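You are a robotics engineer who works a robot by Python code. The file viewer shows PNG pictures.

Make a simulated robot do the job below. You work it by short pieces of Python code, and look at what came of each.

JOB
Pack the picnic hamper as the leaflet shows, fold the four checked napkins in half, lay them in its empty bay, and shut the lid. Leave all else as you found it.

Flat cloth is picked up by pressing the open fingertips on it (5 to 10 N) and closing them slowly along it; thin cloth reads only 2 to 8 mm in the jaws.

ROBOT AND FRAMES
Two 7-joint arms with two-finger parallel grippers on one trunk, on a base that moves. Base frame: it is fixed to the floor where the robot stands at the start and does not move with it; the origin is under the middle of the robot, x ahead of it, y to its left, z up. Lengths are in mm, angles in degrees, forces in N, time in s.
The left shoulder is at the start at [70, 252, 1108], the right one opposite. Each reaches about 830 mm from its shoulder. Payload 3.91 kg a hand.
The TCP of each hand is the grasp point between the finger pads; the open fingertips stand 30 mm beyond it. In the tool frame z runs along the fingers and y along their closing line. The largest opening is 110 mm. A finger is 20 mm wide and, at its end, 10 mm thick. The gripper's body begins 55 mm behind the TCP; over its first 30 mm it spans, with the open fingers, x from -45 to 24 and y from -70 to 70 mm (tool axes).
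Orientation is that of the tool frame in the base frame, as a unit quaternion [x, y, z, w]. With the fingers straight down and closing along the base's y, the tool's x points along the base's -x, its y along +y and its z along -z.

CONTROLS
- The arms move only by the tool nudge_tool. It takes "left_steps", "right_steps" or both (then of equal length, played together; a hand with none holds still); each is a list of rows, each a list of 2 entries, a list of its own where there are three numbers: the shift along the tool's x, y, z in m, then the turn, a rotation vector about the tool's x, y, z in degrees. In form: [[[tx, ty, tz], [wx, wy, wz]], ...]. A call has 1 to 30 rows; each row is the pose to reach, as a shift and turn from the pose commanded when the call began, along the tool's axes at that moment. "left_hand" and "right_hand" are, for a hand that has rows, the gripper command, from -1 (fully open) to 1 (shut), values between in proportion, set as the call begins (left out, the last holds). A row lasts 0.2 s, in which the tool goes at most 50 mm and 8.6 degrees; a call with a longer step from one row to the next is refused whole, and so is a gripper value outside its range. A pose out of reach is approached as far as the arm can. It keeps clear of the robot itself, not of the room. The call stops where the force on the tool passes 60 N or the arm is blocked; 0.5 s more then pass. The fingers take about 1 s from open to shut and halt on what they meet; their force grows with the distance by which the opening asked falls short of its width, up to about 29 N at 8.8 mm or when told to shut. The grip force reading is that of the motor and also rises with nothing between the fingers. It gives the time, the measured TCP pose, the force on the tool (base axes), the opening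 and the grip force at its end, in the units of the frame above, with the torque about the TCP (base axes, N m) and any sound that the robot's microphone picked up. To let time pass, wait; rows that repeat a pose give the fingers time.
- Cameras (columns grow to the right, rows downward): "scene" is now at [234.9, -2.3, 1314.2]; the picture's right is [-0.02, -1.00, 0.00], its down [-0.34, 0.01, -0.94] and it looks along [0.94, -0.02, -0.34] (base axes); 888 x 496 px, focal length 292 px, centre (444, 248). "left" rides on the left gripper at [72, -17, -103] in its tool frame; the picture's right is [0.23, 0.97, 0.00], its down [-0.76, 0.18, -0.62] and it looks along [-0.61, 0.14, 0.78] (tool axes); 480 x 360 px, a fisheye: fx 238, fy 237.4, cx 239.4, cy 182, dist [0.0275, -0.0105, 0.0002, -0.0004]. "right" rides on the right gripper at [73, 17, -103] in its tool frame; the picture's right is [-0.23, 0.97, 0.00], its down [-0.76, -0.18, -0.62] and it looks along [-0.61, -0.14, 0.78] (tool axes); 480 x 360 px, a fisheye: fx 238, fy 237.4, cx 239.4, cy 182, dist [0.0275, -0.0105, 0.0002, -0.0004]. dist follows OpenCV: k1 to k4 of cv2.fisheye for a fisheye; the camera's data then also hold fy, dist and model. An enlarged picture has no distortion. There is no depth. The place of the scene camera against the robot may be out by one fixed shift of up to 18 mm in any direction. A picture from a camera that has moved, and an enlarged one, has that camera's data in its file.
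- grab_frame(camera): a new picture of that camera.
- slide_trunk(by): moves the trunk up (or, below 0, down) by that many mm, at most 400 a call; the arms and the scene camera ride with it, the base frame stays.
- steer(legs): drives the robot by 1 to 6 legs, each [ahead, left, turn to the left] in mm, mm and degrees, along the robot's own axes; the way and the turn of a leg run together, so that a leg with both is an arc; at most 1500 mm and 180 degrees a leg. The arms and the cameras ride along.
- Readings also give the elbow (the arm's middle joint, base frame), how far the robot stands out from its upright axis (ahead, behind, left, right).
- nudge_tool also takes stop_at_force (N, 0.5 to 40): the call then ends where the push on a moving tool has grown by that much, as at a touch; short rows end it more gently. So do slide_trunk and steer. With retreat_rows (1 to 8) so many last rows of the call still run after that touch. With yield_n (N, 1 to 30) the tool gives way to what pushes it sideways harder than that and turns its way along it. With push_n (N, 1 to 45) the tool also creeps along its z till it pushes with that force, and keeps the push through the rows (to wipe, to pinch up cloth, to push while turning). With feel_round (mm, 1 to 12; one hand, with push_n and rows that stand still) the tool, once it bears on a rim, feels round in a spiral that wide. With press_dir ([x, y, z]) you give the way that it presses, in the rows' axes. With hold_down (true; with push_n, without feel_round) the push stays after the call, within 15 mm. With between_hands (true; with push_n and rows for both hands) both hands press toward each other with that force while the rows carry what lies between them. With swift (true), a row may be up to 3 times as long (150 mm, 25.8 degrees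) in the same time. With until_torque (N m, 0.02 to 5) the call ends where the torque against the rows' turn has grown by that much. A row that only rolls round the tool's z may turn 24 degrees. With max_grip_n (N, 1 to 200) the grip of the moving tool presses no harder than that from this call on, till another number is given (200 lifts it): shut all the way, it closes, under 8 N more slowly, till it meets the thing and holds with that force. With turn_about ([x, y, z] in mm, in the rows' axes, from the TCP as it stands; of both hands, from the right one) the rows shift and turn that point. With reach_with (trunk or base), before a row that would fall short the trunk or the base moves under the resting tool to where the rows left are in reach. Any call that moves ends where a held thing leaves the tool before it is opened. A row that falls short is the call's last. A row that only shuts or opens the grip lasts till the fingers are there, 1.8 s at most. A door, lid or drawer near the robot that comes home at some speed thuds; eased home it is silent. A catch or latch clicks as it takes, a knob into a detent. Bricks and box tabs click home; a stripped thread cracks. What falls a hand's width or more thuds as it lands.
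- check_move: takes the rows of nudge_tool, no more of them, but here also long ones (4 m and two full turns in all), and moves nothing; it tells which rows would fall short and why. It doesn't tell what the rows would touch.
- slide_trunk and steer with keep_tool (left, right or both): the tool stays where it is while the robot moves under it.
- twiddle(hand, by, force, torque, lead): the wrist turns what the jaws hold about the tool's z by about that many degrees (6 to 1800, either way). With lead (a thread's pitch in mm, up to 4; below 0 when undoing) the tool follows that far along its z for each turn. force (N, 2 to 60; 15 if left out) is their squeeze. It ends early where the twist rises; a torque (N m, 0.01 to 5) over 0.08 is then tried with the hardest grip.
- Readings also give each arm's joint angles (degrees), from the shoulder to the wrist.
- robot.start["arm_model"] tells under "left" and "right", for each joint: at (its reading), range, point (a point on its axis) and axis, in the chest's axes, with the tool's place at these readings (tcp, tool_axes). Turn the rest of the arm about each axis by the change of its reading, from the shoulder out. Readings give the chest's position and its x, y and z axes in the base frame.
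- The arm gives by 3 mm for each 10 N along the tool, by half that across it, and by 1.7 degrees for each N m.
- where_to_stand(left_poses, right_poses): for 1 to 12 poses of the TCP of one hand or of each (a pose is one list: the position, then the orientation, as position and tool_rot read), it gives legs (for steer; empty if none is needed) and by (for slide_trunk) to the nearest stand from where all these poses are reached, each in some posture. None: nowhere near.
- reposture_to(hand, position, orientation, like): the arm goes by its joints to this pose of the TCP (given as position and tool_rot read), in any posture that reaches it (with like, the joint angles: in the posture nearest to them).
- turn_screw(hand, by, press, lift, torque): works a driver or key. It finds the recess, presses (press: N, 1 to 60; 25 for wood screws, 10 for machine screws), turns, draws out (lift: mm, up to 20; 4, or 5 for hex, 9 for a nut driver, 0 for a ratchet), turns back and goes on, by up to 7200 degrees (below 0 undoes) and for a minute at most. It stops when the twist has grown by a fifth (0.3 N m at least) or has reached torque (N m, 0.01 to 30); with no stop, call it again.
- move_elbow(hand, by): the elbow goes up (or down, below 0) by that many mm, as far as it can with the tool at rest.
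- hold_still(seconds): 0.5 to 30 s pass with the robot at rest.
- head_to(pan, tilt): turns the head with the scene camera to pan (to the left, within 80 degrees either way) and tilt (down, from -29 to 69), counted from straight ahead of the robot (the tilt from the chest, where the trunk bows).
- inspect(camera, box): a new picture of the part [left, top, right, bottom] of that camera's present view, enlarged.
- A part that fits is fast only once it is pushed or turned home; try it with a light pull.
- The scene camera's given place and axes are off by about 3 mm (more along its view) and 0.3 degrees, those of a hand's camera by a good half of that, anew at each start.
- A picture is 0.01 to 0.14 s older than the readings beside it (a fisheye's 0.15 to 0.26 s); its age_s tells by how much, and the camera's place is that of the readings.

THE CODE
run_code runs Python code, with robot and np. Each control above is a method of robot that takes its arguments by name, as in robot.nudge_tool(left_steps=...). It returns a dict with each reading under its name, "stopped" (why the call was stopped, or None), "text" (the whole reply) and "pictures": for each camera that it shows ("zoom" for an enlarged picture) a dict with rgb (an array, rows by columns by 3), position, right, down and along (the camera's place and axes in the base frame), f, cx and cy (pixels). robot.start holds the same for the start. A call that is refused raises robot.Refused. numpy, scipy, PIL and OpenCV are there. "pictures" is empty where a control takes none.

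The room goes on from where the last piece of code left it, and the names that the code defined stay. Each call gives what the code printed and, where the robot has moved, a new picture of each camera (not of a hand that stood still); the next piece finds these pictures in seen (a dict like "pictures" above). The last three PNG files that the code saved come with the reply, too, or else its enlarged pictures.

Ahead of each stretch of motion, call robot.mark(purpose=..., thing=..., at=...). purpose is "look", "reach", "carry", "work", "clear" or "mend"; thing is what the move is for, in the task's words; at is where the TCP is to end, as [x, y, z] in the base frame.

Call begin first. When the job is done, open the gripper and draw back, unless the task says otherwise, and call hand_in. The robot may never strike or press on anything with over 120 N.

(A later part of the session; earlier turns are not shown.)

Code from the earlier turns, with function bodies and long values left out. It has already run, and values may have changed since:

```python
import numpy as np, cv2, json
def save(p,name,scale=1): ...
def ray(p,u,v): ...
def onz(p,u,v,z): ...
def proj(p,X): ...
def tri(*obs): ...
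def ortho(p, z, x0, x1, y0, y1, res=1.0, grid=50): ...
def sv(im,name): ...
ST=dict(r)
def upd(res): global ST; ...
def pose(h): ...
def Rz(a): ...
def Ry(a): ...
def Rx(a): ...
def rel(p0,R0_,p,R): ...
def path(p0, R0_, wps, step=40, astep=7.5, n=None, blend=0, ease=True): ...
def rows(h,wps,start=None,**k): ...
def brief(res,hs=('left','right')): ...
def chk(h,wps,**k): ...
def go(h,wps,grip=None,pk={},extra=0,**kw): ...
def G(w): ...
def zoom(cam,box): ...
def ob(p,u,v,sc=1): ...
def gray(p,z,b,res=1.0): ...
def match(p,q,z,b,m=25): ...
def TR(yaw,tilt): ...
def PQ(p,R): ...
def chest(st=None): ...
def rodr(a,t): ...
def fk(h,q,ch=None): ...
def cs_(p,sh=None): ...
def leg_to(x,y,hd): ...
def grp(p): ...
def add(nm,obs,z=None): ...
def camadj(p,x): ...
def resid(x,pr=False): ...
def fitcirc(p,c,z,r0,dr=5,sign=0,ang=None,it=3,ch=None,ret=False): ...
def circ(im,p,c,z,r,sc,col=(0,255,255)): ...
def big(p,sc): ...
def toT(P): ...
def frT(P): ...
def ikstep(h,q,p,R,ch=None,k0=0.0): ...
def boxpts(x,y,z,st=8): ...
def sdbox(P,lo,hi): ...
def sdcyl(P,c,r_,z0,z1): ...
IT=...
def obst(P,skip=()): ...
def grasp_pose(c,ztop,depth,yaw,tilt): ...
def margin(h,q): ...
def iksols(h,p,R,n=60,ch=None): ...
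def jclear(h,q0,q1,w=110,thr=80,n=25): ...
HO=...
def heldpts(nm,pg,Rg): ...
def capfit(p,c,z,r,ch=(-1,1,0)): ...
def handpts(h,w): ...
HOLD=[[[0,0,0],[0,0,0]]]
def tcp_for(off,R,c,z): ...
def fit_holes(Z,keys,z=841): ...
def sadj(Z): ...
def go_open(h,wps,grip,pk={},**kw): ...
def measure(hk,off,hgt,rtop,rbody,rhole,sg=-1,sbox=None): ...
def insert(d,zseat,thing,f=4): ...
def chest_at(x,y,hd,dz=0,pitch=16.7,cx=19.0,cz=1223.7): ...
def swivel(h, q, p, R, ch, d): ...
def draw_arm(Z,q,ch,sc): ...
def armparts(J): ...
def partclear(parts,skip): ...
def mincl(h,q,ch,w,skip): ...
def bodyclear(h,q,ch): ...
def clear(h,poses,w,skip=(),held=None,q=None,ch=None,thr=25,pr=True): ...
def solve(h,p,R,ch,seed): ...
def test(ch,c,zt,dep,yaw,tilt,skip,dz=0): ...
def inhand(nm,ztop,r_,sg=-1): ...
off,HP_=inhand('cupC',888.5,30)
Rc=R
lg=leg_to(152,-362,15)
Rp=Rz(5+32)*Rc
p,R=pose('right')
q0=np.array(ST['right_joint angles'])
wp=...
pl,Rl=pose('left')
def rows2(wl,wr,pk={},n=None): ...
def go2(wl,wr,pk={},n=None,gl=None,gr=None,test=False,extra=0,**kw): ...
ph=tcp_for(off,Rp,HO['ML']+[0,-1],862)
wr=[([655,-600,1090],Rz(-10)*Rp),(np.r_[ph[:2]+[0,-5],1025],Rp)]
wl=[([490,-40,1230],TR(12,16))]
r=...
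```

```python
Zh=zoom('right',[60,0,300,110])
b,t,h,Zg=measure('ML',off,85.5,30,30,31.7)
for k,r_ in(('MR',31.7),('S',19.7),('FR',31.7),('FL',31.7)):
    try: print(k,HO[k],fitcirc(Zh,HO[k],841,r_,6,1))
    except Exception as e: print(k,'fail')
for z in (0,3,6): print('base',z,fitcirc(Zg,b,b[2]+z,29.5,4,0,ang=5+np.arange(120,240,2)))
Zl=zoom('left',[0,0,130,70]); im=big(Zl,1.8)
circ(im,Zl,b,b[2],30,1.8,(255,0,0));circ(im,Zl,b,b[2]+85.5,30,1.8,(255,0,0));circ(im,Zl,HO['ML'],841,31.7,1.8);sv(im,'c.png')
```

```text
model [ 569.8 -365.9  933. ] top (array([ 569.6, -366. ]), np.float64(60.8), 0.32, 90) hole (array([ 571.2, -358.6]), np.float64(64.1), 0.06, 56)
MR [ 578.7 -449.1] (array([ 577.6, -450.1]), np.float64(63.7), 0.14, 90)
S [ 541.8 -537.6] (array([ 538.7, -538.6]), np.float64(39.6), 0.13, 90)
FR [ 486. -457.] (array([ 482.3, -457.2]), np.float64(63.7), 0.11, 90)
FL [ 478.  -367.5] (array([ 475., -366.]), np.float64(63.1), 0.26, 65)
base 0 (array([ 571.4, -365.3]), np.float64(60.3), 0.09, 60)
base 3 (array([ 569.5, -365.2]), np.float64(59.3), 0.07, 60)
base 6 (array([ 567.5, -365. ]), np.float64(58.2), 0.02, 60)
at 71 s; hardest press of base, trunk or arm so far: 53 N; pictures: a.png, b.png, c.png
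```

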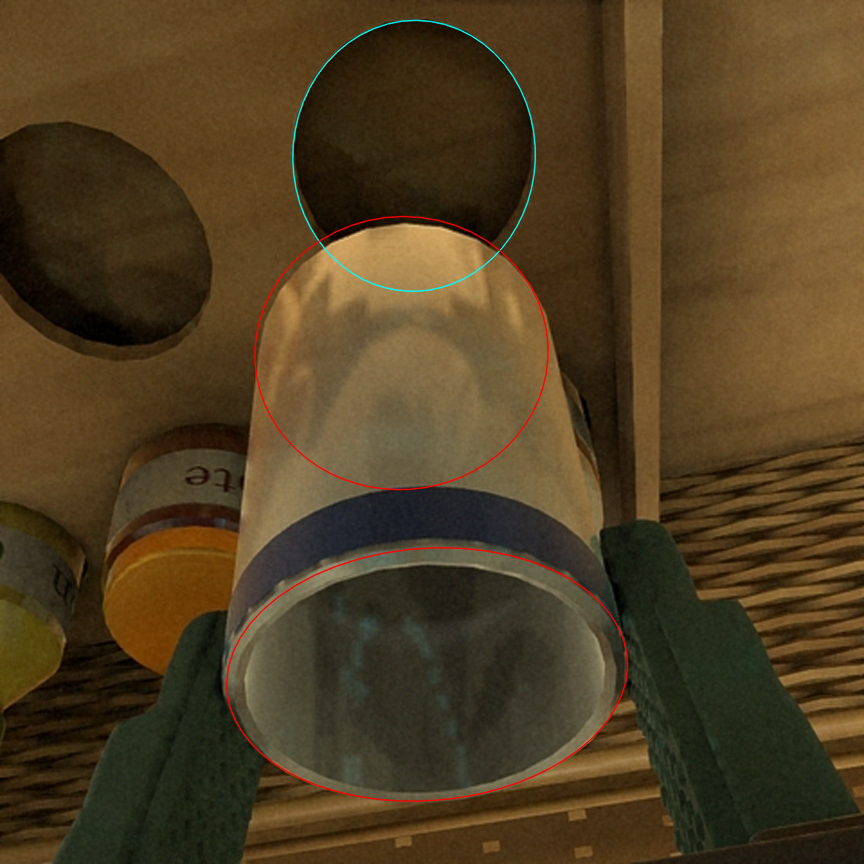

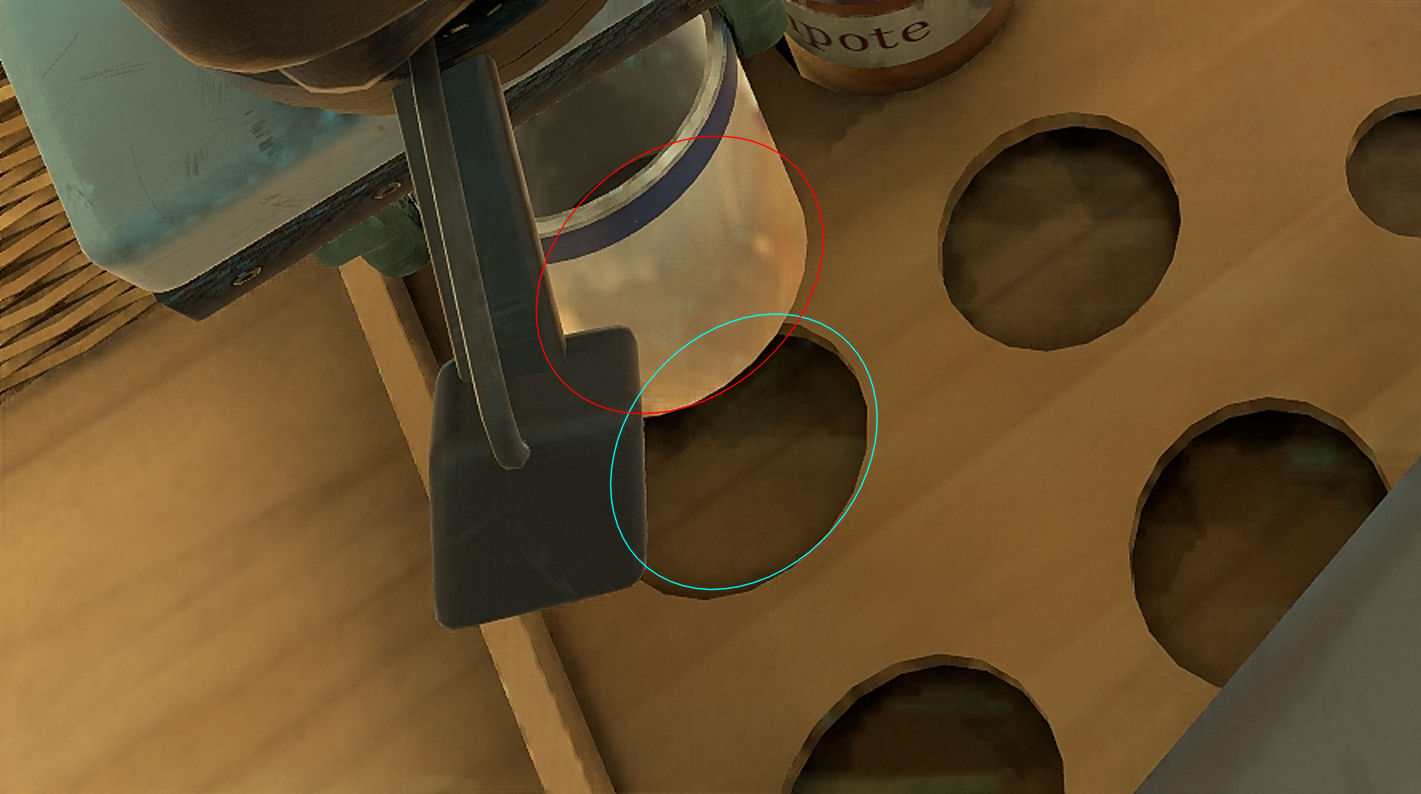

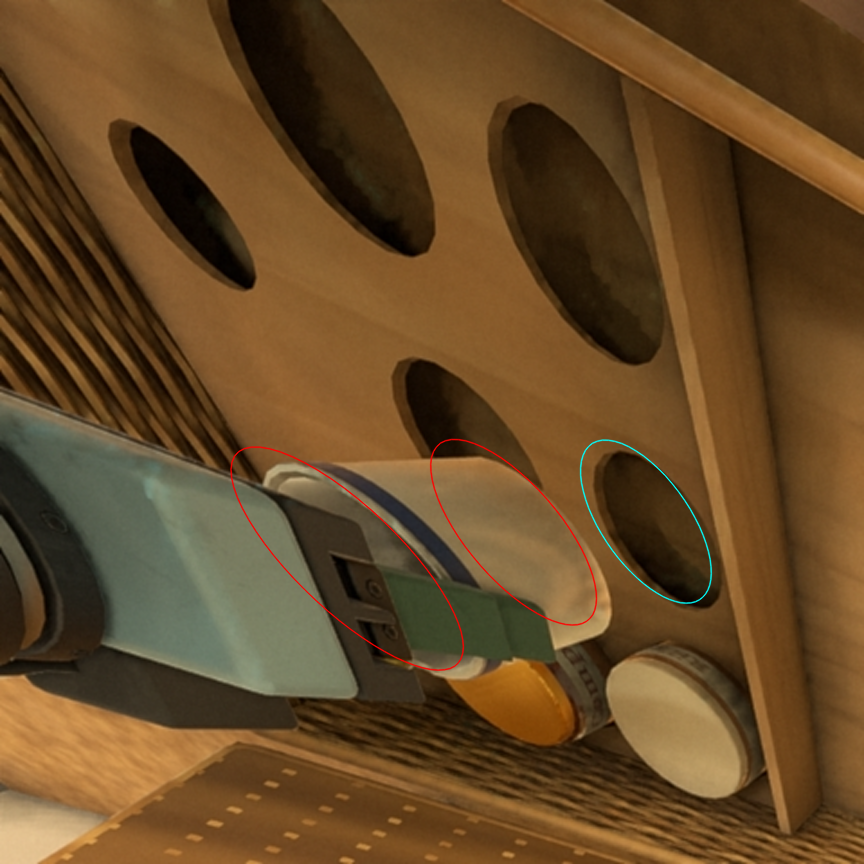

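```python
p,R=pose('right'); ph=p+[0.2,6.7,860-933]
robot.mark(purpose="carry",thing="first cup to the middle left hole",at=list(ph))
go('right',[(ph,R)],pk=dict(step=30))
def cupdelta(hk,off):
    b,t,h,Zg=measure(hk,off,85.5,30,30,31.9); p,R=pose('right'); yaw=np.degrees(np.arctan2(*(-R.apply([1,0,0]))[1::-1]))
    bs=fitcirc(Zg,b,b[2]+1,30,3,0,ang=yaw+np.arange(120,240,2))
    # correct the near-arc fits to the known diameters
    f_=np.array([np.cos(np.radians(yaw)),np.sin(np.radians(yaw))])
    bc=bs[0]+f_*(59.9-bs[1])/2*0.85; hc=h[0]+f_*(63.9-h[1])/2*0.85
    d=hc-bc; print('base',bs,'delta',d.round(1)); return d
d=cupdelta('ML',off)
```

```text
t=72.5 stopped=None
 right p=[565.1, -358.6, 951.7] q=[-0.042, 0.988, 0.003, 0.15] F=[0.0, -0.1, -0.2] T=[0.02, 0.02, 0.0] open=59.8 gf=19.5
   j=[114.6, 26.9, -115.2, 123.8, -113.1, 74.3, -67.9] elbow=[584.0, -637.1, 1250.0] 
   right joints allow a turn about the tool's z of: [270.0, -110.0] | hardest press of base, trunk or arm so far: 53 N
model [ 569.8 -359.3  859.7] top (array([ 569.9, -359.1]), np.float64(60.9), 0.26, 90) hole (array([ 568.1, -358.9]), np.float64(62.8), 0.07, 56)
base (array([ 571.1, -358.5]), np.float64(60.2), 0.0, 60) delta [-2.4 -0.3]
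at 73 s; hardest press of base, trunk or arm so far: 53 N; pictures: scene, right, a.png, b.png
```

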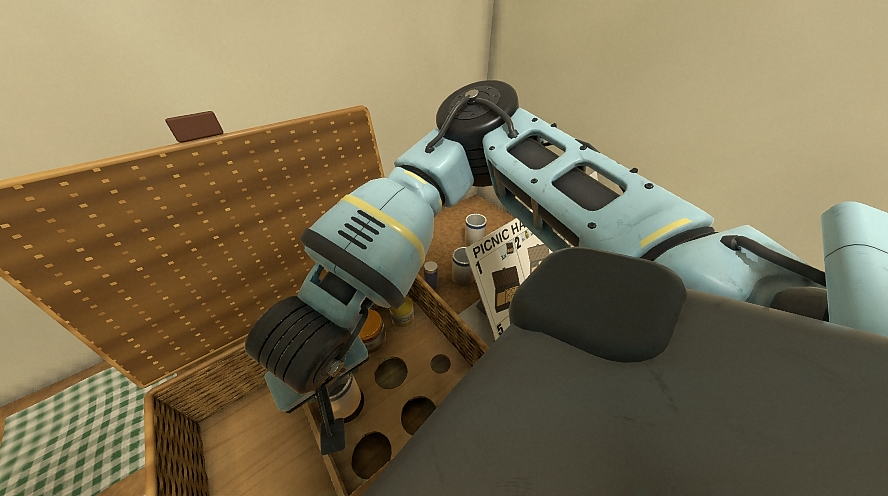

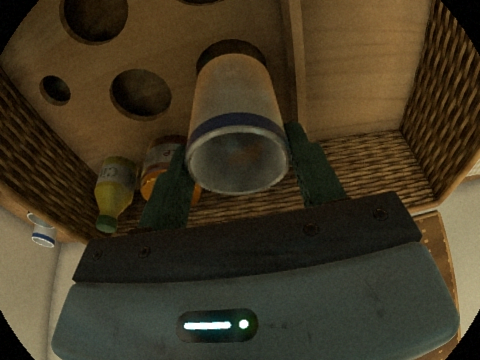

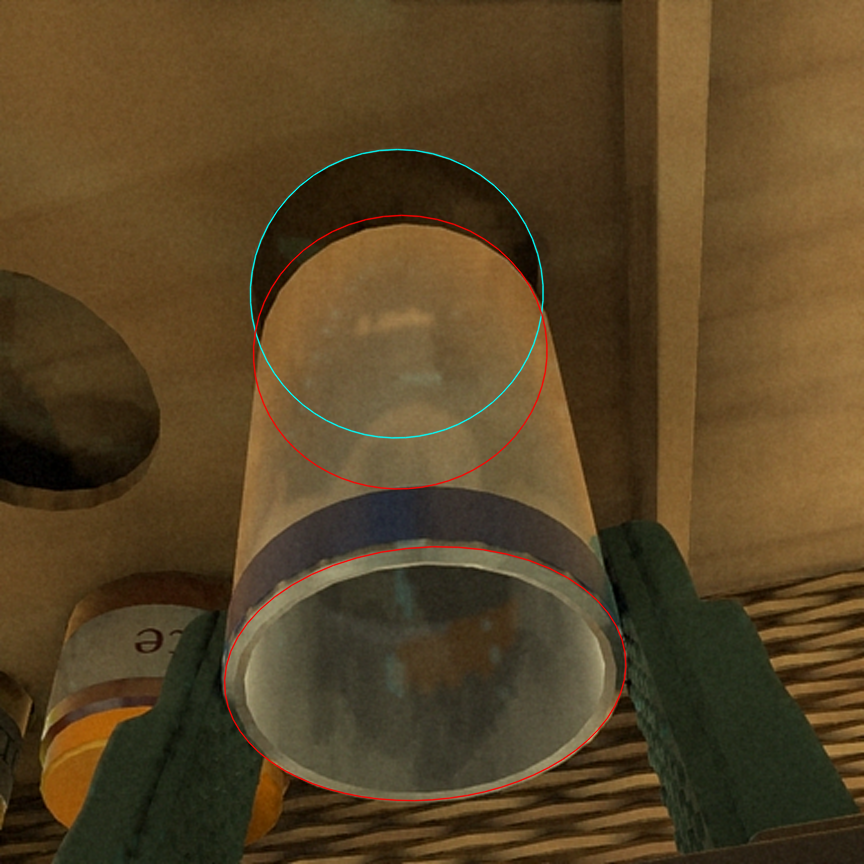

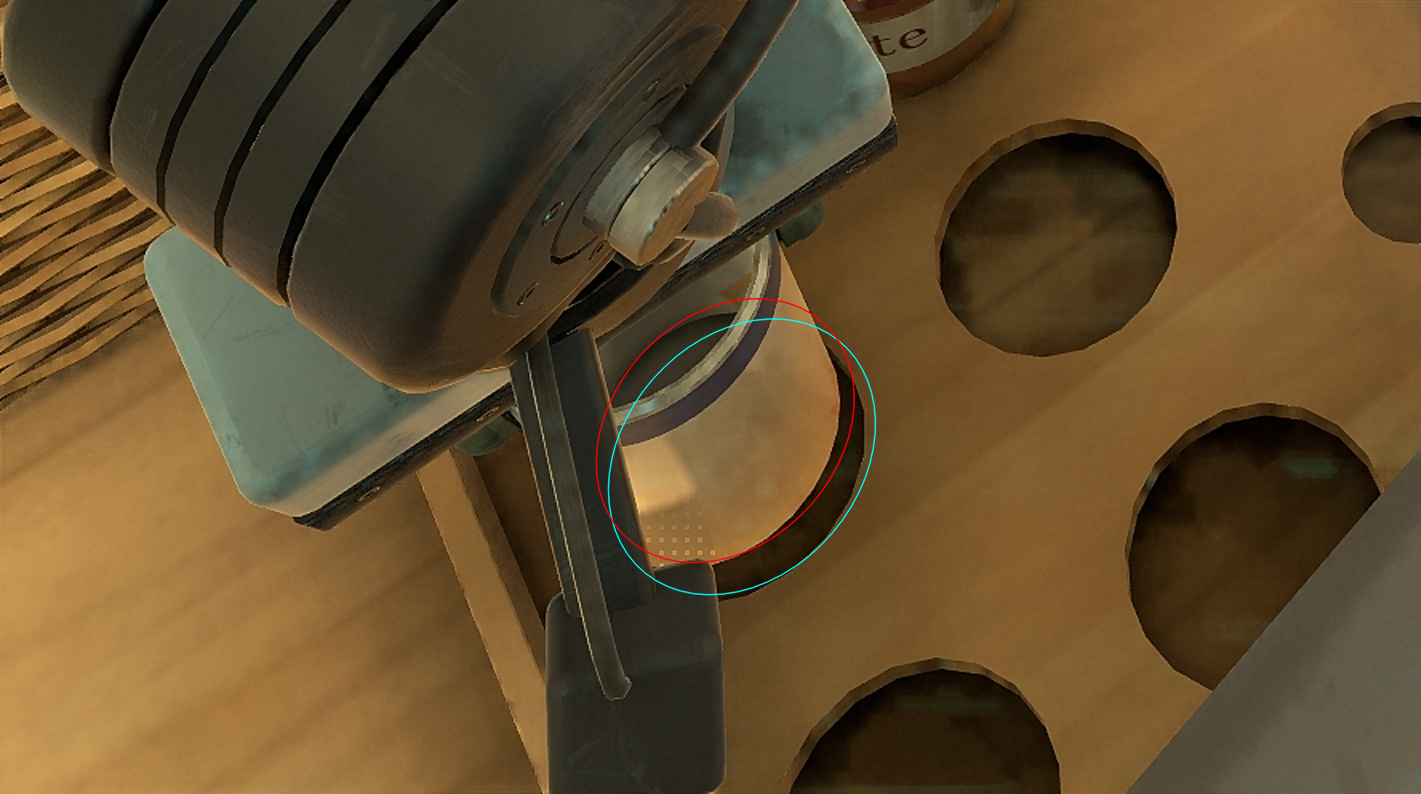

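```python
res=insert([-1.0,-0.5],900,"first cup into its hole",4)
```

```text
t=75.6 stopped=stopped in row 11 (right hand): the force on the tool changed by as much as was asked; the commanded pose now lies on the row's line, as far along as the tool got
 right p=[565.5, -358.6, 899.7] q=[-0.042, 0.988, 0.003, 0.15] F=[0.1, 0.1, 0.5] T=[0.01, 0.07, -0.01] open=59.4 gf=17.8
   j=[108.4, 25.3, -118.5, 120.2, -120.5, 72.0, -66.2] elbow=[587.0, -629.0, 1214.9] 
   right joints allow a turn about the tool's z of: [280.0, -120.0] | hardest press of base, trunk or arm so far: 53 N | stopped in row 11 (right hand): the force on the tool changed by as much as was asked; the commanded pose now lies on the row's line, as far along as the tool got
at 76 s; hardest press of base, trunk or arm so far: 53 N; pictures: scene, right
```

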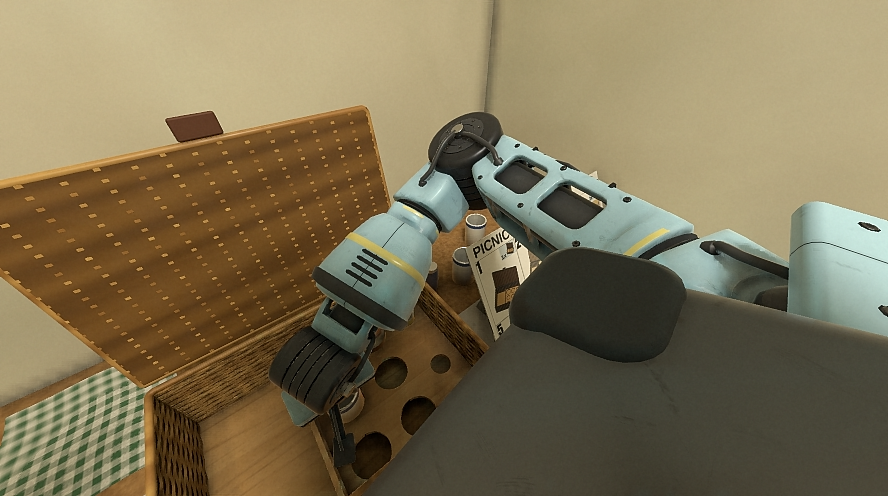

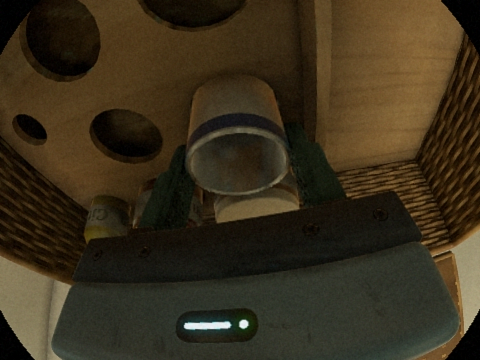

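```python
IT['cupC'][0]=HO['ML'].copy(); IT['cupC'][2]=893.5
p,R=pose('right')
for yaw,tilt in((3,17),(10,17),(15,20),(12,12),(20,24)):
    pg,Rg=grasp_pose([895,-616],888.5,22,yaw,tilt); print(yaw,tilt)
    wp=[(p+[0,0,70],R),([625,-500,1040],TR(3,10)),([665,-640,1050],TR(0,8)),([750,-735,1040],TR(0,10)),([850,-700,990],Rg),(pg+[-6,-6,58],Rg),(pg,Rg)]
    q=clear('right',path(p,R,wp,blend=20),80,skip=['cupC','cupD'],thr=35)
```

```text
3 17
21 rows; ik err 0.1 margin 17 (4, 3) q [103, 41, -115, 54, -84, 51, -153] elbow [564.0, -717.0, 1191.0] {'cam/lid': (16, 20), 'fore2/lid': (17, 20), 'fing/div': (21, 0), 'wrist/lid': (24, 18), 'cam/hR': (30, 20), 'cam/hB': (30, 20), 'body/leaflet': (31, 7), 'fing/leaflet': (32, 7), 'body/lid': (34, 17)}
10 17
21 rows; ik err 0.1 margin 10 (7, 16) q [103, 42, -114, 54, -81, 51, -162] elbow [563.0, -720.0, 1189.0] {'fing/div': (21, 0), 'fore2/lid': (24, 20), 'body/leaflet': (31, 7), 'wrist/lid': (31, 19), 'fing/leaflet': (32, 7), 'cam/lid': (32, 20)}
15 20
21 rows; ik err 0.1 margin 5 (7, 16) q [103, 44, -114, 57, -82, 47, -166] elbow [558.0, -732.0, 1190.0] {'fing/div': (21, 0), 'body/lid': (29, 18), 'fing/leaflet': (31, 7), 'body/leaflet': (31, 7), 'fore2/lid': (31, 19), 'wrist/lid': (33, 19)}
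12 12
21 rows; ik err 0.2 margin 1 (7, 20) q [101, 38, -112, 45, -76, 57, -171] elbow [570.0, -698.0, 1183.0] {'fore2/lid': (19, 20), 'fing/div': (21, 0), 'body/leaflet': (31, 7), 'fing/leaflet': (32, 7)}
20 24
21 rows; ik err 4.5 margin 2 (7, 16) q [99, 48, -106, 61, -88, 45, -170] elbow [547.0, -751.0, 1177.0] {'fing/div': (22, 0), 'body/lid': (27, 18), 'fing/leaflet': (32, 7), 'body/leaflet': (32, 7)}
at 76 s; hardest press of base, trunk or arm so far: 53 N; pictures: none, as the robot has not moved
```

```python
pg,Rg=grasp_pose([895,-617],888.5,22,11,18)
wp=[(p+[0,0,70],R),([625,-500,1040],TR(3,10)),([665,-640,1050],TR(0,8)),([750,-738,1040],TR(0,10)),([850,-705,990],Rg),(pg+[-5,-8,56],Rg)]
q=clear('right',path(p,R,wp,blend=20),72,skip=['cupC'],thr=35); c=chk('right',wp,blend=20)
if 'every row' in c['text']:
    robot.mark(purpose="clear",thing="first cup, then on to the second cup",at=list(wp[-1][0]))
    go_open('right',wp,G(72),pk=dict(blend=20))
    Za=zoom('right',[170,30,330,190]); ft=fitcirc(Za,[895,-617],888.5,30,8,-1); print(ft)
    im=big(Za,1.4)
    for z,r_ in((888.5,30),(803,30)): circ(im,Za,ft[0],z,r_,1.4)
    sv(im,'a.png')
```

```text
19 rows; ik err 0.2 margin 9 (7, 15) q [110, 47, -115, 62, -83, 55, -161] elbow [552.0, -746.0, 1221.0] {'fing/div': (23, 0), 'fore2/lid': (29, 18), 'body/leaflet': (31, 6), 'fing/cupD': (31, 18), 'wrist/lid': (31, 18), 'body/lid': (32, 17), 'fing/leaflet': (34, 7)}
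19 rows: every row is in reach
t=80.0 stopped=None
 right p=[884.8, -625.7, 952.1] q=[-0.094, 0.983, 0.014, 0.155] F=[0.4, -0.1, 0.4] T=[0.01, 0.06, -0.01] open=72.4 gf=0.0
   j=[108.5, 46.7, -112.2, 61.2, -84.5, 55.8, -160.9] elbow=[551.9, -746.0, 1218.1] 
   right joints allow a turn about the tool's z of: [340.0, -10.0] | hardest press of base, trunk or arm so far: 53 N
(array([ 896.4, -612.7]), np.float64(60.3), 0.12, 90)
at 80 s; hardest press of base, trunk or arm so far: 53 N; pictures: scene, right, a.png
```

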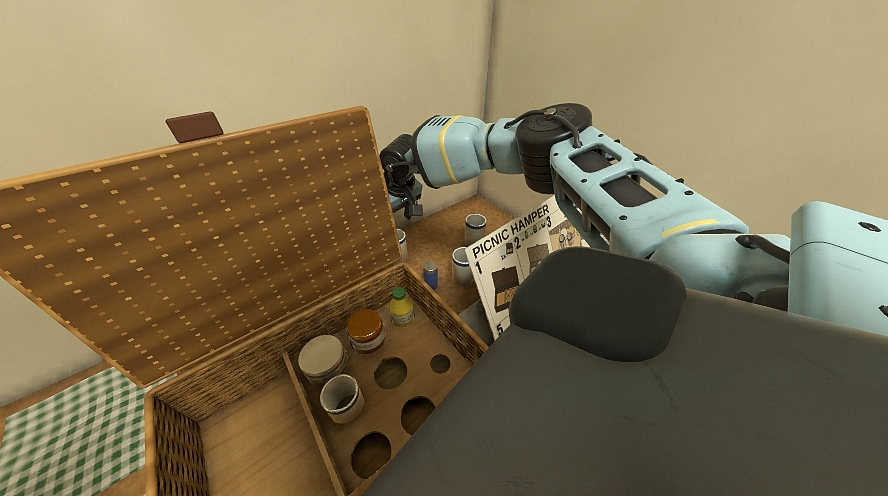

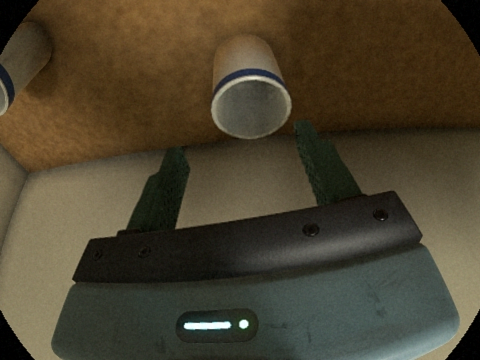

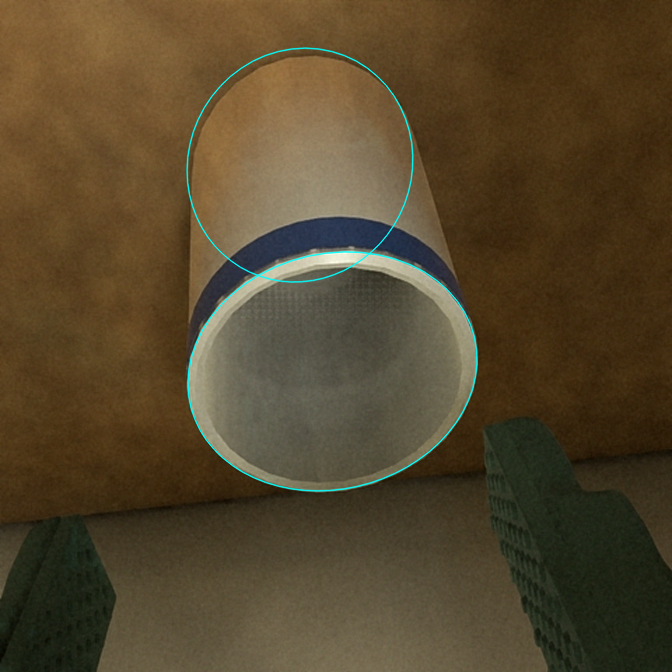

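```python
IT['cupD'][0]=np.array([896.2,-612.8])
pg,Rg=grasp_pose(IT['cupD'][0],888.5,22,11,18)
wp=[(pg+[-2,0,34],Rg),(pg,Rg)]
clear('right',path(*pose('right'),wp,step=18,blend=6),82,skip=['cupD'],thr=35)
robot.mark(purpose="reach",thing="second cup",at=list(pg))
go('right',wp,grip=G(82),pk=dict(step=18,blend=6))
res=upd(robot.nudge_tool(right_steps=HOLD,right_hand=1,max_grip_n=20)); brief(res,('right',))
off,HP_=inhand('cupD',888.5,30); print(off)
p,R=pose('right'); Rp=Rz(-6)*R
ph=tcp_for(off,Rp,HO['MR']+[-2,-1],862)
wp=[(p+[-3,-8,50],R),([855,-705,1010],R),([760,-740,1065],Rz(-11)*Ry(5)*R),([672,-640,1075],Rz(-11)*Ry(6)*R),(np.r_[ph[:2]+[18,-40],1045],Rp),(ph+[0,0,45],Rp),(ph,Rp)]
clear('right',path(p,R,wp,blend=20),60,skip=['cupD'],held=HP_,thr=30); c=chk('right',wp,blend=20)
clear('right',path(p,R,wp+[(ph-[0,0,54],Rp)],blend=20),70,skip=['cupD'],thr=30)
```

```text
5 rows; ik err 0.1 margin 9 (7, 4) q [102, 42, -112, 54, -83, 50, -163] elbow [561.0, -721.0, 1186.0] {'fore2/lid': (23, 4), 'wrist/lid': (26, 1), 'cam/lid': (30, 2)}
t=81.4 stopped=None
 right p=[889.7, -613.8, 894.7] q=[-0.098, 0.983, 0.018, 0.156] F=[0.8, 0.3, 0.7] T=[-0.03, 0.13, -0.01] open=82.4 gf=0.1
   j=[102.9, 42.1, -114.1, 54.8, -81.6, 49.3, -163.0] elbow=[561.9, -721.9, 1190.0] 
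   right joints allow a turn about the tool's z of: [340.0, -10.0] | hardest press of base, trunk or arm so far: 53 N
t=82.6 stopped=None
 right p=[889.8, -613.7, 894.9] q=[-0.098, 0.983, 0.018, 0.156] F=[0.5, 0.3, 0.6] T=[0.0, 0.09, -0.01] open=59.0 gf=19.4
   j=[102.9, 42.1, -114.1, 54.9, -81.6, 49.3, -163.0] elbow=[561.9, -721.9, 1190.0] 
   right joints allow a turn about the tool's z of: [340.0, -10.0] | hardest press of base, trunk or arm so far: 53 N
(array([ 894.4, -613.8]), np.float64(60.9), 0.19, 90)
[24.2245988  -1.45159617 88.75720636]
19 rows; ik err 0.2 margin 7 (7, 3) q [116, 45, -119, 134, -119, 73, -75] elbow [554.0, -740.0, 1247.0] {'held/hR': (18, 13), 'held/plate': (21, 18), 'held/table': (23, 0), 'fing/leaflet': (27, 13), 'fore2/lid': (28, 0)}
19 rows: every row is in reach
20 rows; ik err 0.2 margin 7 (7, 3) q [109, 43, -122, 130, -128, 70, -73] elbow [560.0, -730.0, 1215.0] {'fing/cupC': (12, 19), 'cam/hF': (19, 19), 'fing/leaflet': (25, 12), 'fing/plate': (27, 19), 'fore2/lid': (28, 0)}
at 83 s; hardest press of base, trunk or arm so far: 53 N; pictures: scene, right, a.png
```

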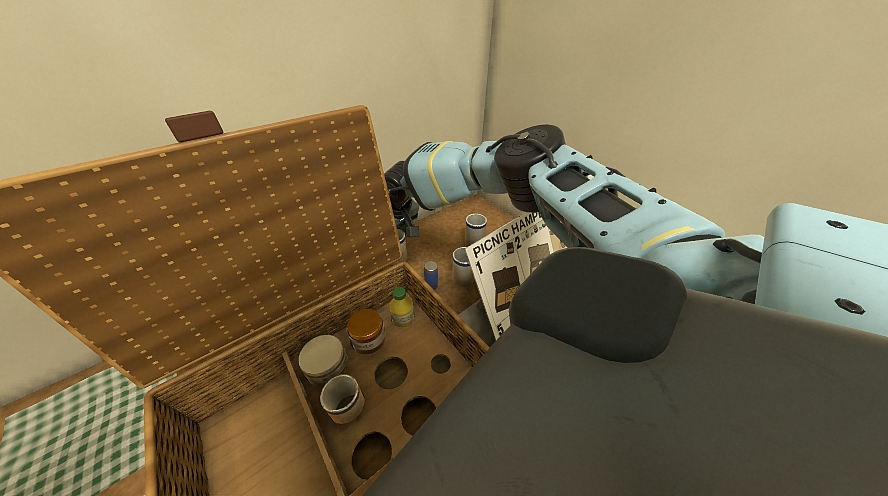

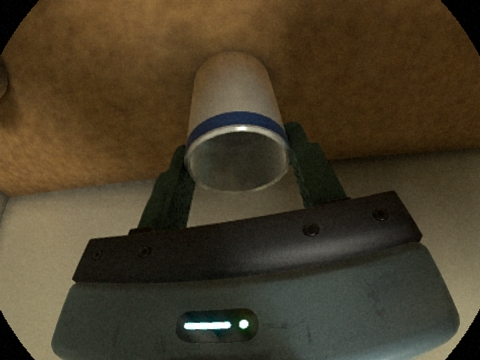

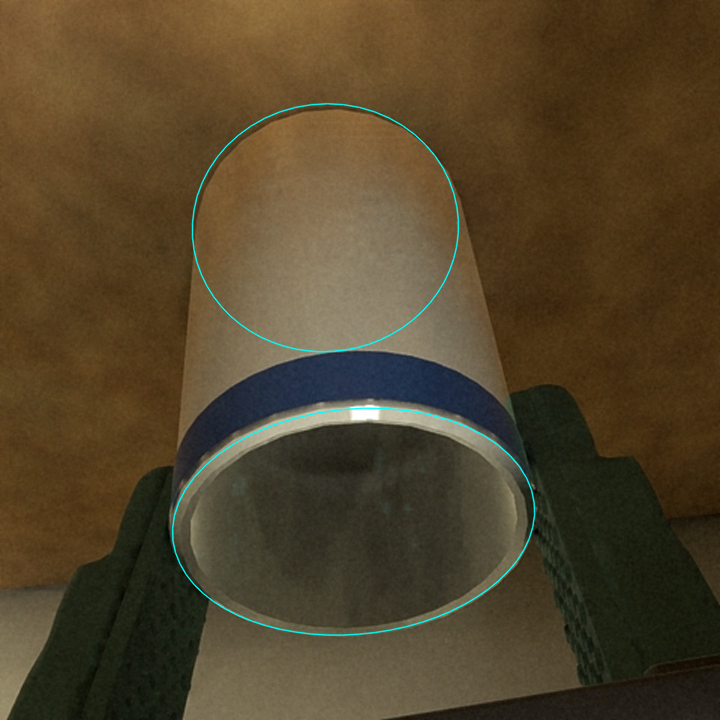

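```python
robot.mark(purpose="carry",thing="second cup to the middle right hole",at=list(ph))
go('right',wp,pk=dict(blend=20,step=38))
d=cupdelta('MR',off)
```

```text
t=86.9 stopped=None
 right p=[573.2, -448.0, 952.3] q=[-0.044, 0.987, 0.006, 0.156] F=[0.6, 0.0, -0.5] T=[0.0, 0.09, -0.01] open=59.0 gf=19.2
   j=[115.4, 44.7, -118.7, 133.3, -119.5, 73.2, -75.1] elbow=[555.0, -737.0, 1246.1] 
   right joints allow a turn about the tool's z of: [280.0, -110.0] | hardest press of base, trunk or arm so far: 53 N
model [ 577.6 -449.2  860.4] top (array([ 577.5, -448.9]), np.float64(61.1), 0.23, 90) hole (array([ 579.2, -450. ]), np.float64(63.7), 0.08, 56)
base (array([ 578.4, -448.7]), np.float64(60.6), 0.05, 60) delta [ 1.2 -1.3]
at 87 s; hardest press of base, trunk or arm so far: 53 N; pictures: scene, right, a.png, b.png
```

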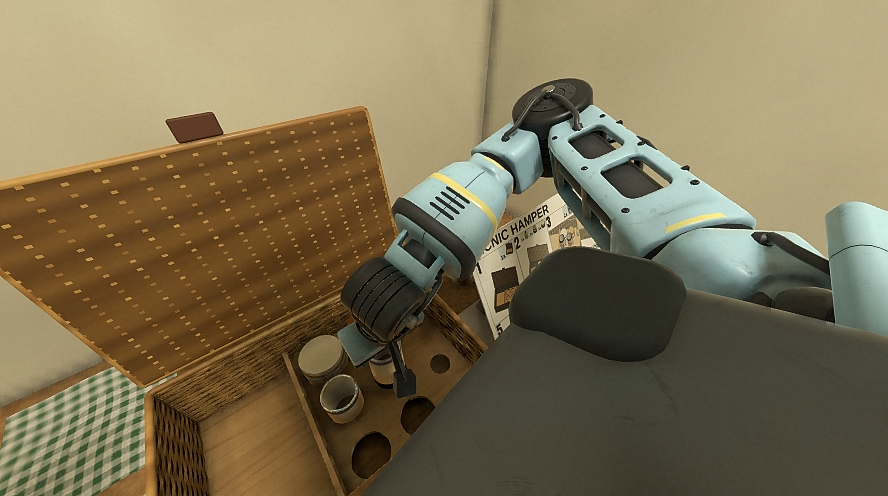

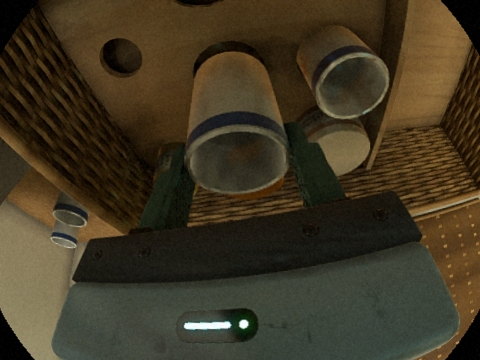

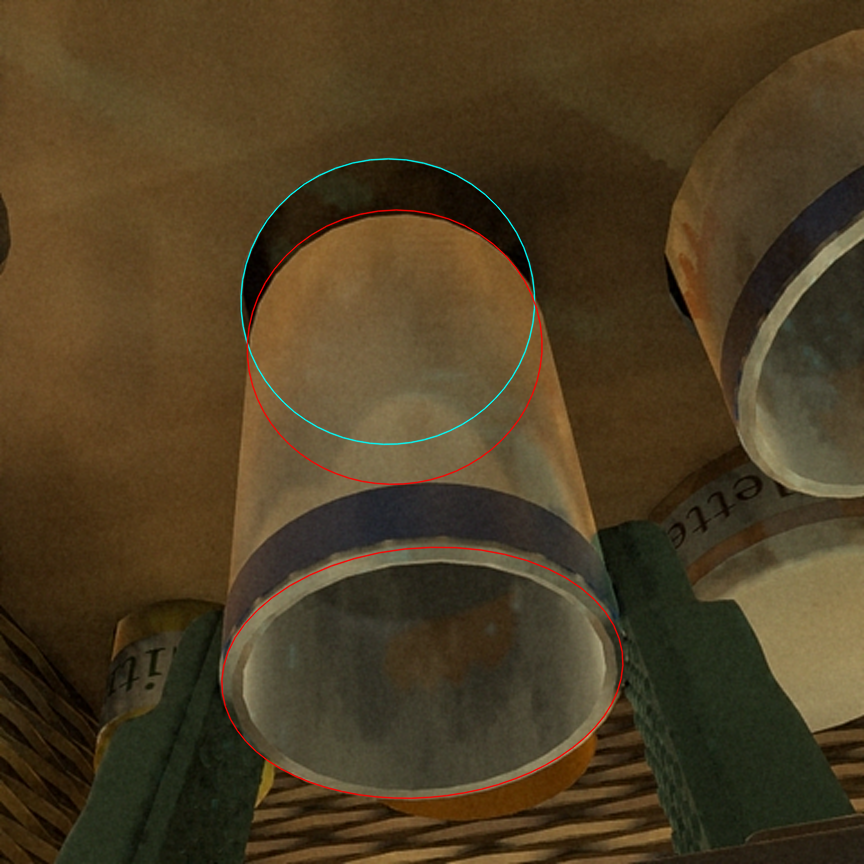

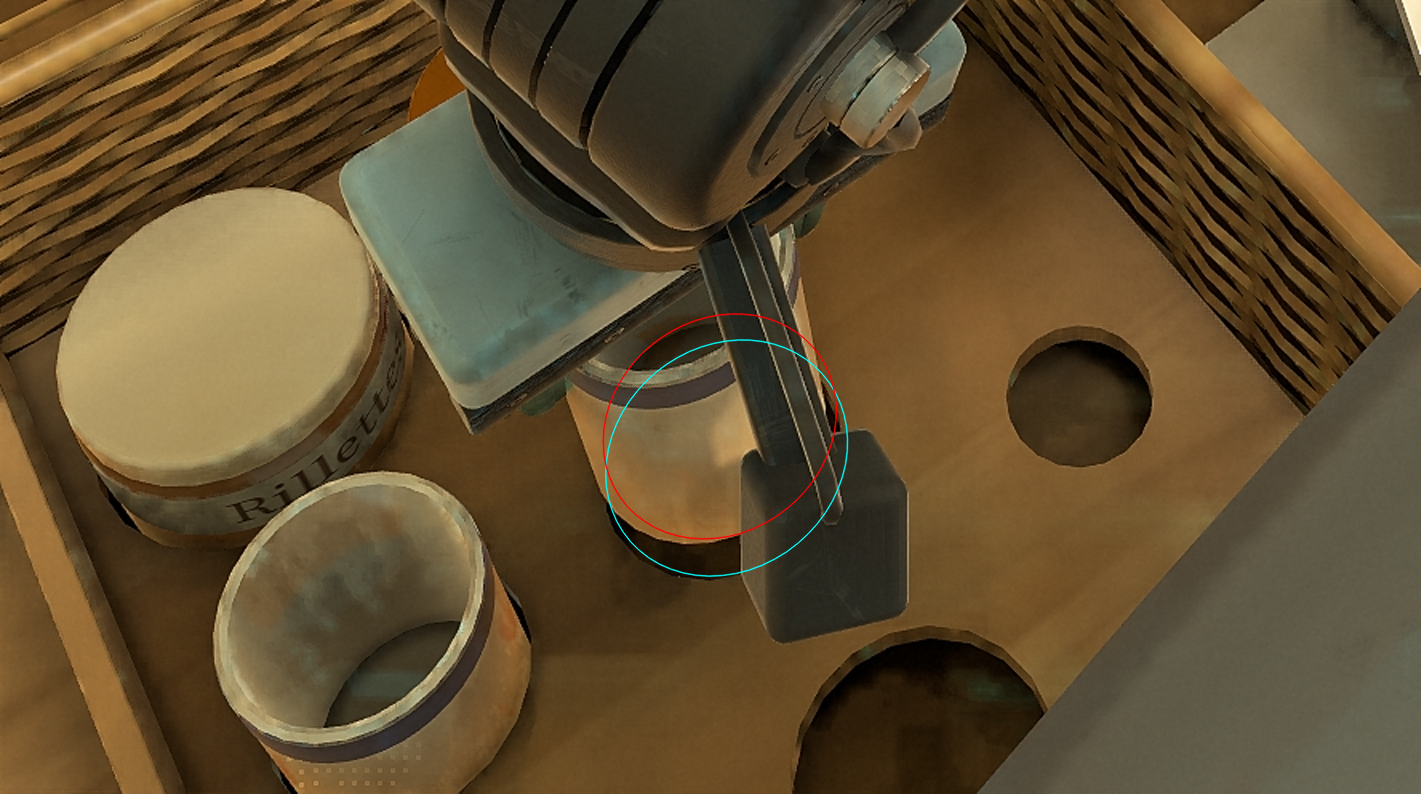

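```python
res=insert([0.8,-1.3],900,"second cup into its hole",4)
IT['cupD'][0]=HO['MR'].copy(); IT['cupD'][2]=893.5
p,R=pose('right')
for yaw,tilt in((-20,10),(-15,8),(-25,6)):
    pg,Rg=grasp_pose([829,-844],888.5,18,yaw,tilt); print(yaw,tilt)
    wp=[(p+[0,0,70],R),([640,-540,1040],TR(3,8)),([680,-660,1050],TR(-5,6)),([770,-790,1020],Rg),(pg+[-8,5,66],Rg),(pg,Rg)]
    q=clear('right',path(p,R,wp,blend=20),72,skip=['cupB','cupD'],thr=35)
```

```text
t=89.9 stopped=stopped in row 11 (right hand): the force on the tool changed by as much as was asked; the commanded pose now lies on the row's line, as far along as the tool got
 right p=[574.4, -449.0, 899.1] q=[-0.043, 0.986, 0.008, 0.159] F=[0.4, 0.7, 1.0] T=[-0.1, 0.05, -0.04] open=59.0 gf=19.9
   j=[108.0, 43.3, -121.3, 129.6, -128.5, 70.5, -73.0] elbow=[559.1, -730.1, 1212.0] 
   right joints allow a turn about the tool's z of: [300.0, -110.0] | hardest press of base, trunk or arm so far: 53 N | stopped in row 11 (right hand): the force on the tool changed by as much as was asked; the commanded pose now lies on the row's line, as far along as the tool got
-20 10
17 rows; ik err 0.2 margin 10 (4, 1) q [104, 60, -117, 50, -76, 58, -156] elbow [507.0, -812.0, 1198.0] {'fing/cupC': (13, 0), 'body/leaflet': (22, 4)}
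-15 8
17 rows; ik err 0.0 margin 7 (7, 16) q [103, 58, -116, 46, -72, 60, -165] elbow [513.0, -805.0, 1194.0] {'fing/cupC': (13, 0), 'body/leaflet': (22, 4)}
-25 6
17 rows; ik err 0.0 margin 10 (4, 1) q [102, 56, -116, 42, -72, 63, -156] elbow [520.0, -794.0, 1191.0] {'fing/cupC': (13, 0), 'body/leaflet': (22, 4)}
at 90 s; hardest press of base, trunk or arm so far: 53 N; pictures: scene, right
```

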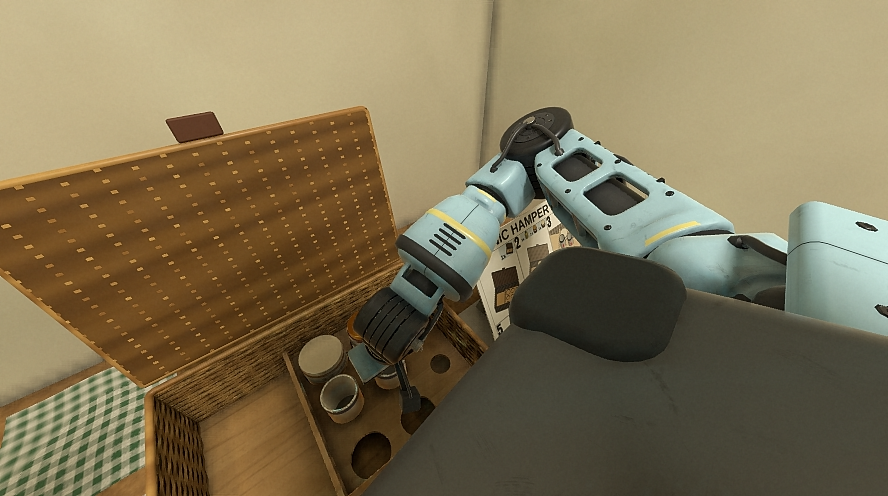

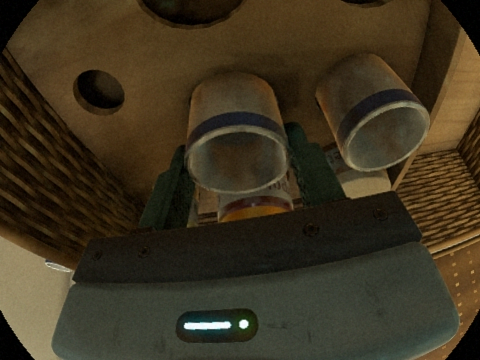

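```python
pg,Rg=grasp_pose([829,-843],888.5,19,-22,9)
wp=[(p+[0,0,70],R),([640,-525,1040],TR(3,8)),([690,-660,1055],TR(-5,6)),([770,-790,1020],Rg),(pg+[-8,5,62],Rg)]
q=clear('right',path(p,R,wp,blend=20),72,skip=['cupD'],thr=35); c=chk('right',wp,blend=20)
if 'every row' in c['text']:
    robot.mark(purpose="clear",thing="second cup, then on to the third cup",at=list(wp[-1][0]))
    go_open('right',wp,G(72),pk=dict(blend=20))
    Za=zoom('right',[160,30,320,190]); ft=fitcirc(Za,[829,-843],888.5,30,8,-1); print(ft)
    im=big(Za,1.2)
    for z,r_ in((888.5,30),(803,30)): circ(im,Za,ft[0],z,r_,1.2)
    sv(im,'a.png')
    IT['cupB'][0]=ft[0]; pg,Rg=grasp_pose(IT['cupB'][0],888.5,19,-22,9); wp=[(pg+[-2,0,34],Rg),(pg,Rg)]
    clear('right',path(*pose('right'),wp,step=18,blend=6),82,skip=['cupB'],thr=45)
```

```text
16 rows; ik err 0.0 margin 10 (4, 1) q [113, 64, -117, 58, -80, 66, -150] elbow [492.0, -829.0, 1227.0] {'fing/cupC': (13, 0), 'body/leaflet': (32, 4)}
16 rows: every row is in reach
t=94.0 stopped=None
 right p=[819.2, -836.3, 961.8] q=[0.186, 0.979, -0.016, 0.076] F=[0.1, 0.4, 0.1] T=[-0.04, 0.02, -0.02] open=72.0 gf=0.1
   j=[111.9, 64.0, -115.0, 57.6, -81.5, 66.9, -150.7] elbow=[493.0, -827.9, 1224.0] 
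   right joints allow a turn about the tool's z of: [320.0, -20.0] | hardest press of base, trunk or arm so far: 53 N
(array([ 827.5, -845.1]), np.float64(59.2), 0.12, 90)
5 rows; ik err 0.2 margin 17 (7, 4) q [102, 60, -114, 49, -76, 60, -155] elbow [508.0, -809.0, 1194.0] {'fore2/leaflet': (34, 4)}
at 94 s; hardest press of base, trunk or arm so far: 53 N; pictures: scene, right, a.png
```

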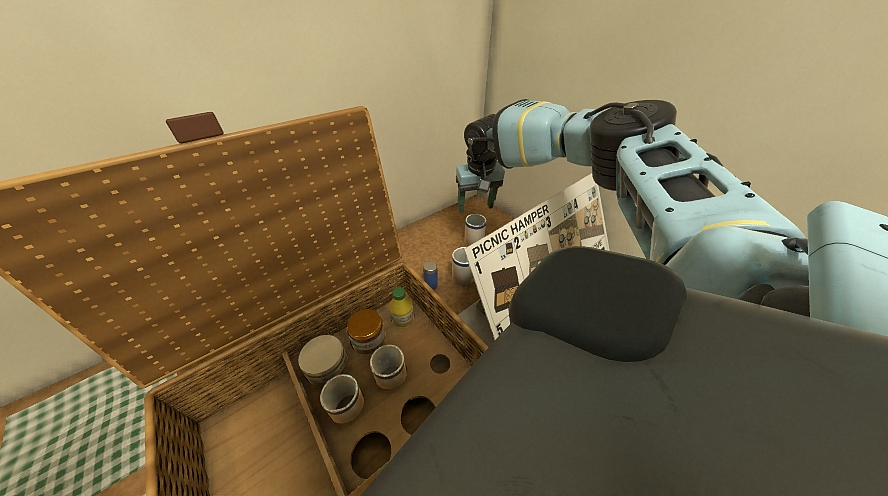

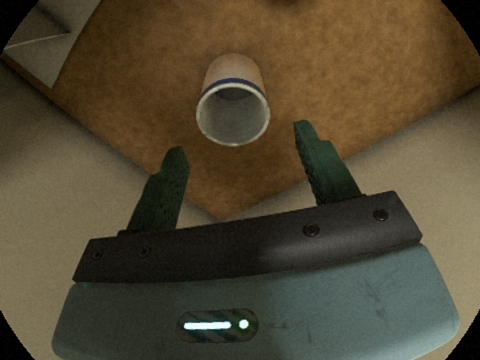

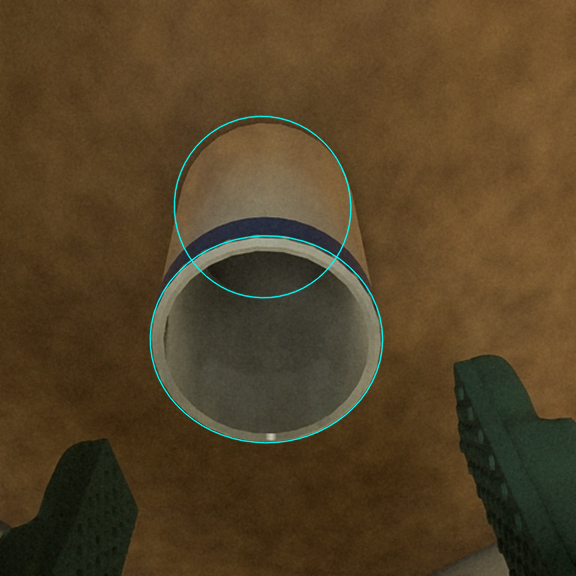

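```python
IT['cupB'][0]=np.array([828.3,-845.4]); pg,Rg=grasp_pose(IT['cupB'][0],887.5,19,-22,9); wp=[(pg+[-2,0,34],Rg),(pg,Rg)]
robot.mark(purpose="reach",thing="third cup",at=list(pg))
go('right',wp,grip=G(82),pk=dict(step=18,blend=6))
res=upd(robot.nudge_tool(right_steps=HOLD,right_hand=1,max_grip_n=20)); brief(res,('right',))
off,HP_=inhand('cupB',887.5,30); print(off)
p,R=pose('right'); Rp=Rz(27)*R
HO['FL']=np.array([477,-366.5]);HO['FR']=np.array([484.5,-457.])
ph=tcp_for(off,Rp,HO['FL'],862)
wp=[(p+[-3,3,110],R),([740,-745,1070],Rz(8)*R),([670,-630,1078],Rz(18)*R),([575,-480,1050],Rp),(np.r_[ph[:2]+[15,-10],1030],Rp),(ph+[0,0,30],Rp),(ph,Rp)]
clear('right',path(p,R,wp,blend=20),60,skip=['cupB'],held=HP_,thr=30); c=chk('right',wp,blend=20)
clear('right',path(p,R,wp+[(ph-[0,0,54],Rp)],blend=20),70,skip=['cupB'],thr=30)
```

```text
t=95.4 stopped=None
 right p=[825.7, -843.9, 898.3] q=[0.191, 0.978, -0.017, 0.076] F=[0.3, 0.1, 0.1] T=[0.0, 0.04, -0.02] open=82.1 gf=0.0
   j=[101.4, 59.2, -113.2, 48.0, -77.0, 60.1, -155.2] elbow=[509.9, -808.1, 1192.0] 
   right joints allow a turn about the tool's z of: [330.0, -10.0] | hardest press of base, trunk or arm so far: 53 N
t=96.5 stopped=None
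 right p=[825.1, -844.4, 897.5] q=[0.191, 0.978, -0.013, 0.077] F=[-0.3, -0.2, 0.2] T=[0.01, -0.02, 0.0] open=56.7 gf=18.7
   j=[101.2, 59.5, -113.0, 48.1, -76.7, 59.8, -155.5] elbow=[509.1, -808.9, 1190.9] 
   right joints allow a turn about the tool's z of: [330.0, -10.0] | hardest press of base, trunk or arm so far: 53 N
(array([ 827.9, -846.9]), np.float64(60.4), 0.2, 90)
[11.22377227 -1.64094767 93.89182194]
21 rows; ik err 0.2 margin 8 (4, 17) q [114, 24, -113, 134, -108, 75, -57] elbow [586.0, -622.0, 1249.0] {'held/plate': (21, 20), 'held/hR': (22, 12), 'held/hF': (22, 20), 'held/table': (24, 0), 'held/div': (24, 20), 'fing/leaflet': (26, 12), 'held/leaflet': (27, 11)}
21 rows: every row is in reach
22 rows; ik err 0.2 margin 8 (4, 16) q [107, 23, -119, 131, -116, 73, -56] elbow [587.0, -613.0, 1212.0] {'fing/div': (7, 21), 'body/hF': (18, 21), 'fing/leaflet': (23, 11), 'wrist/hF': (28, 21)}
at 97 s; hardest press of base, trunk or arm so far: 53 N; pictures: scene, right, a.png
```

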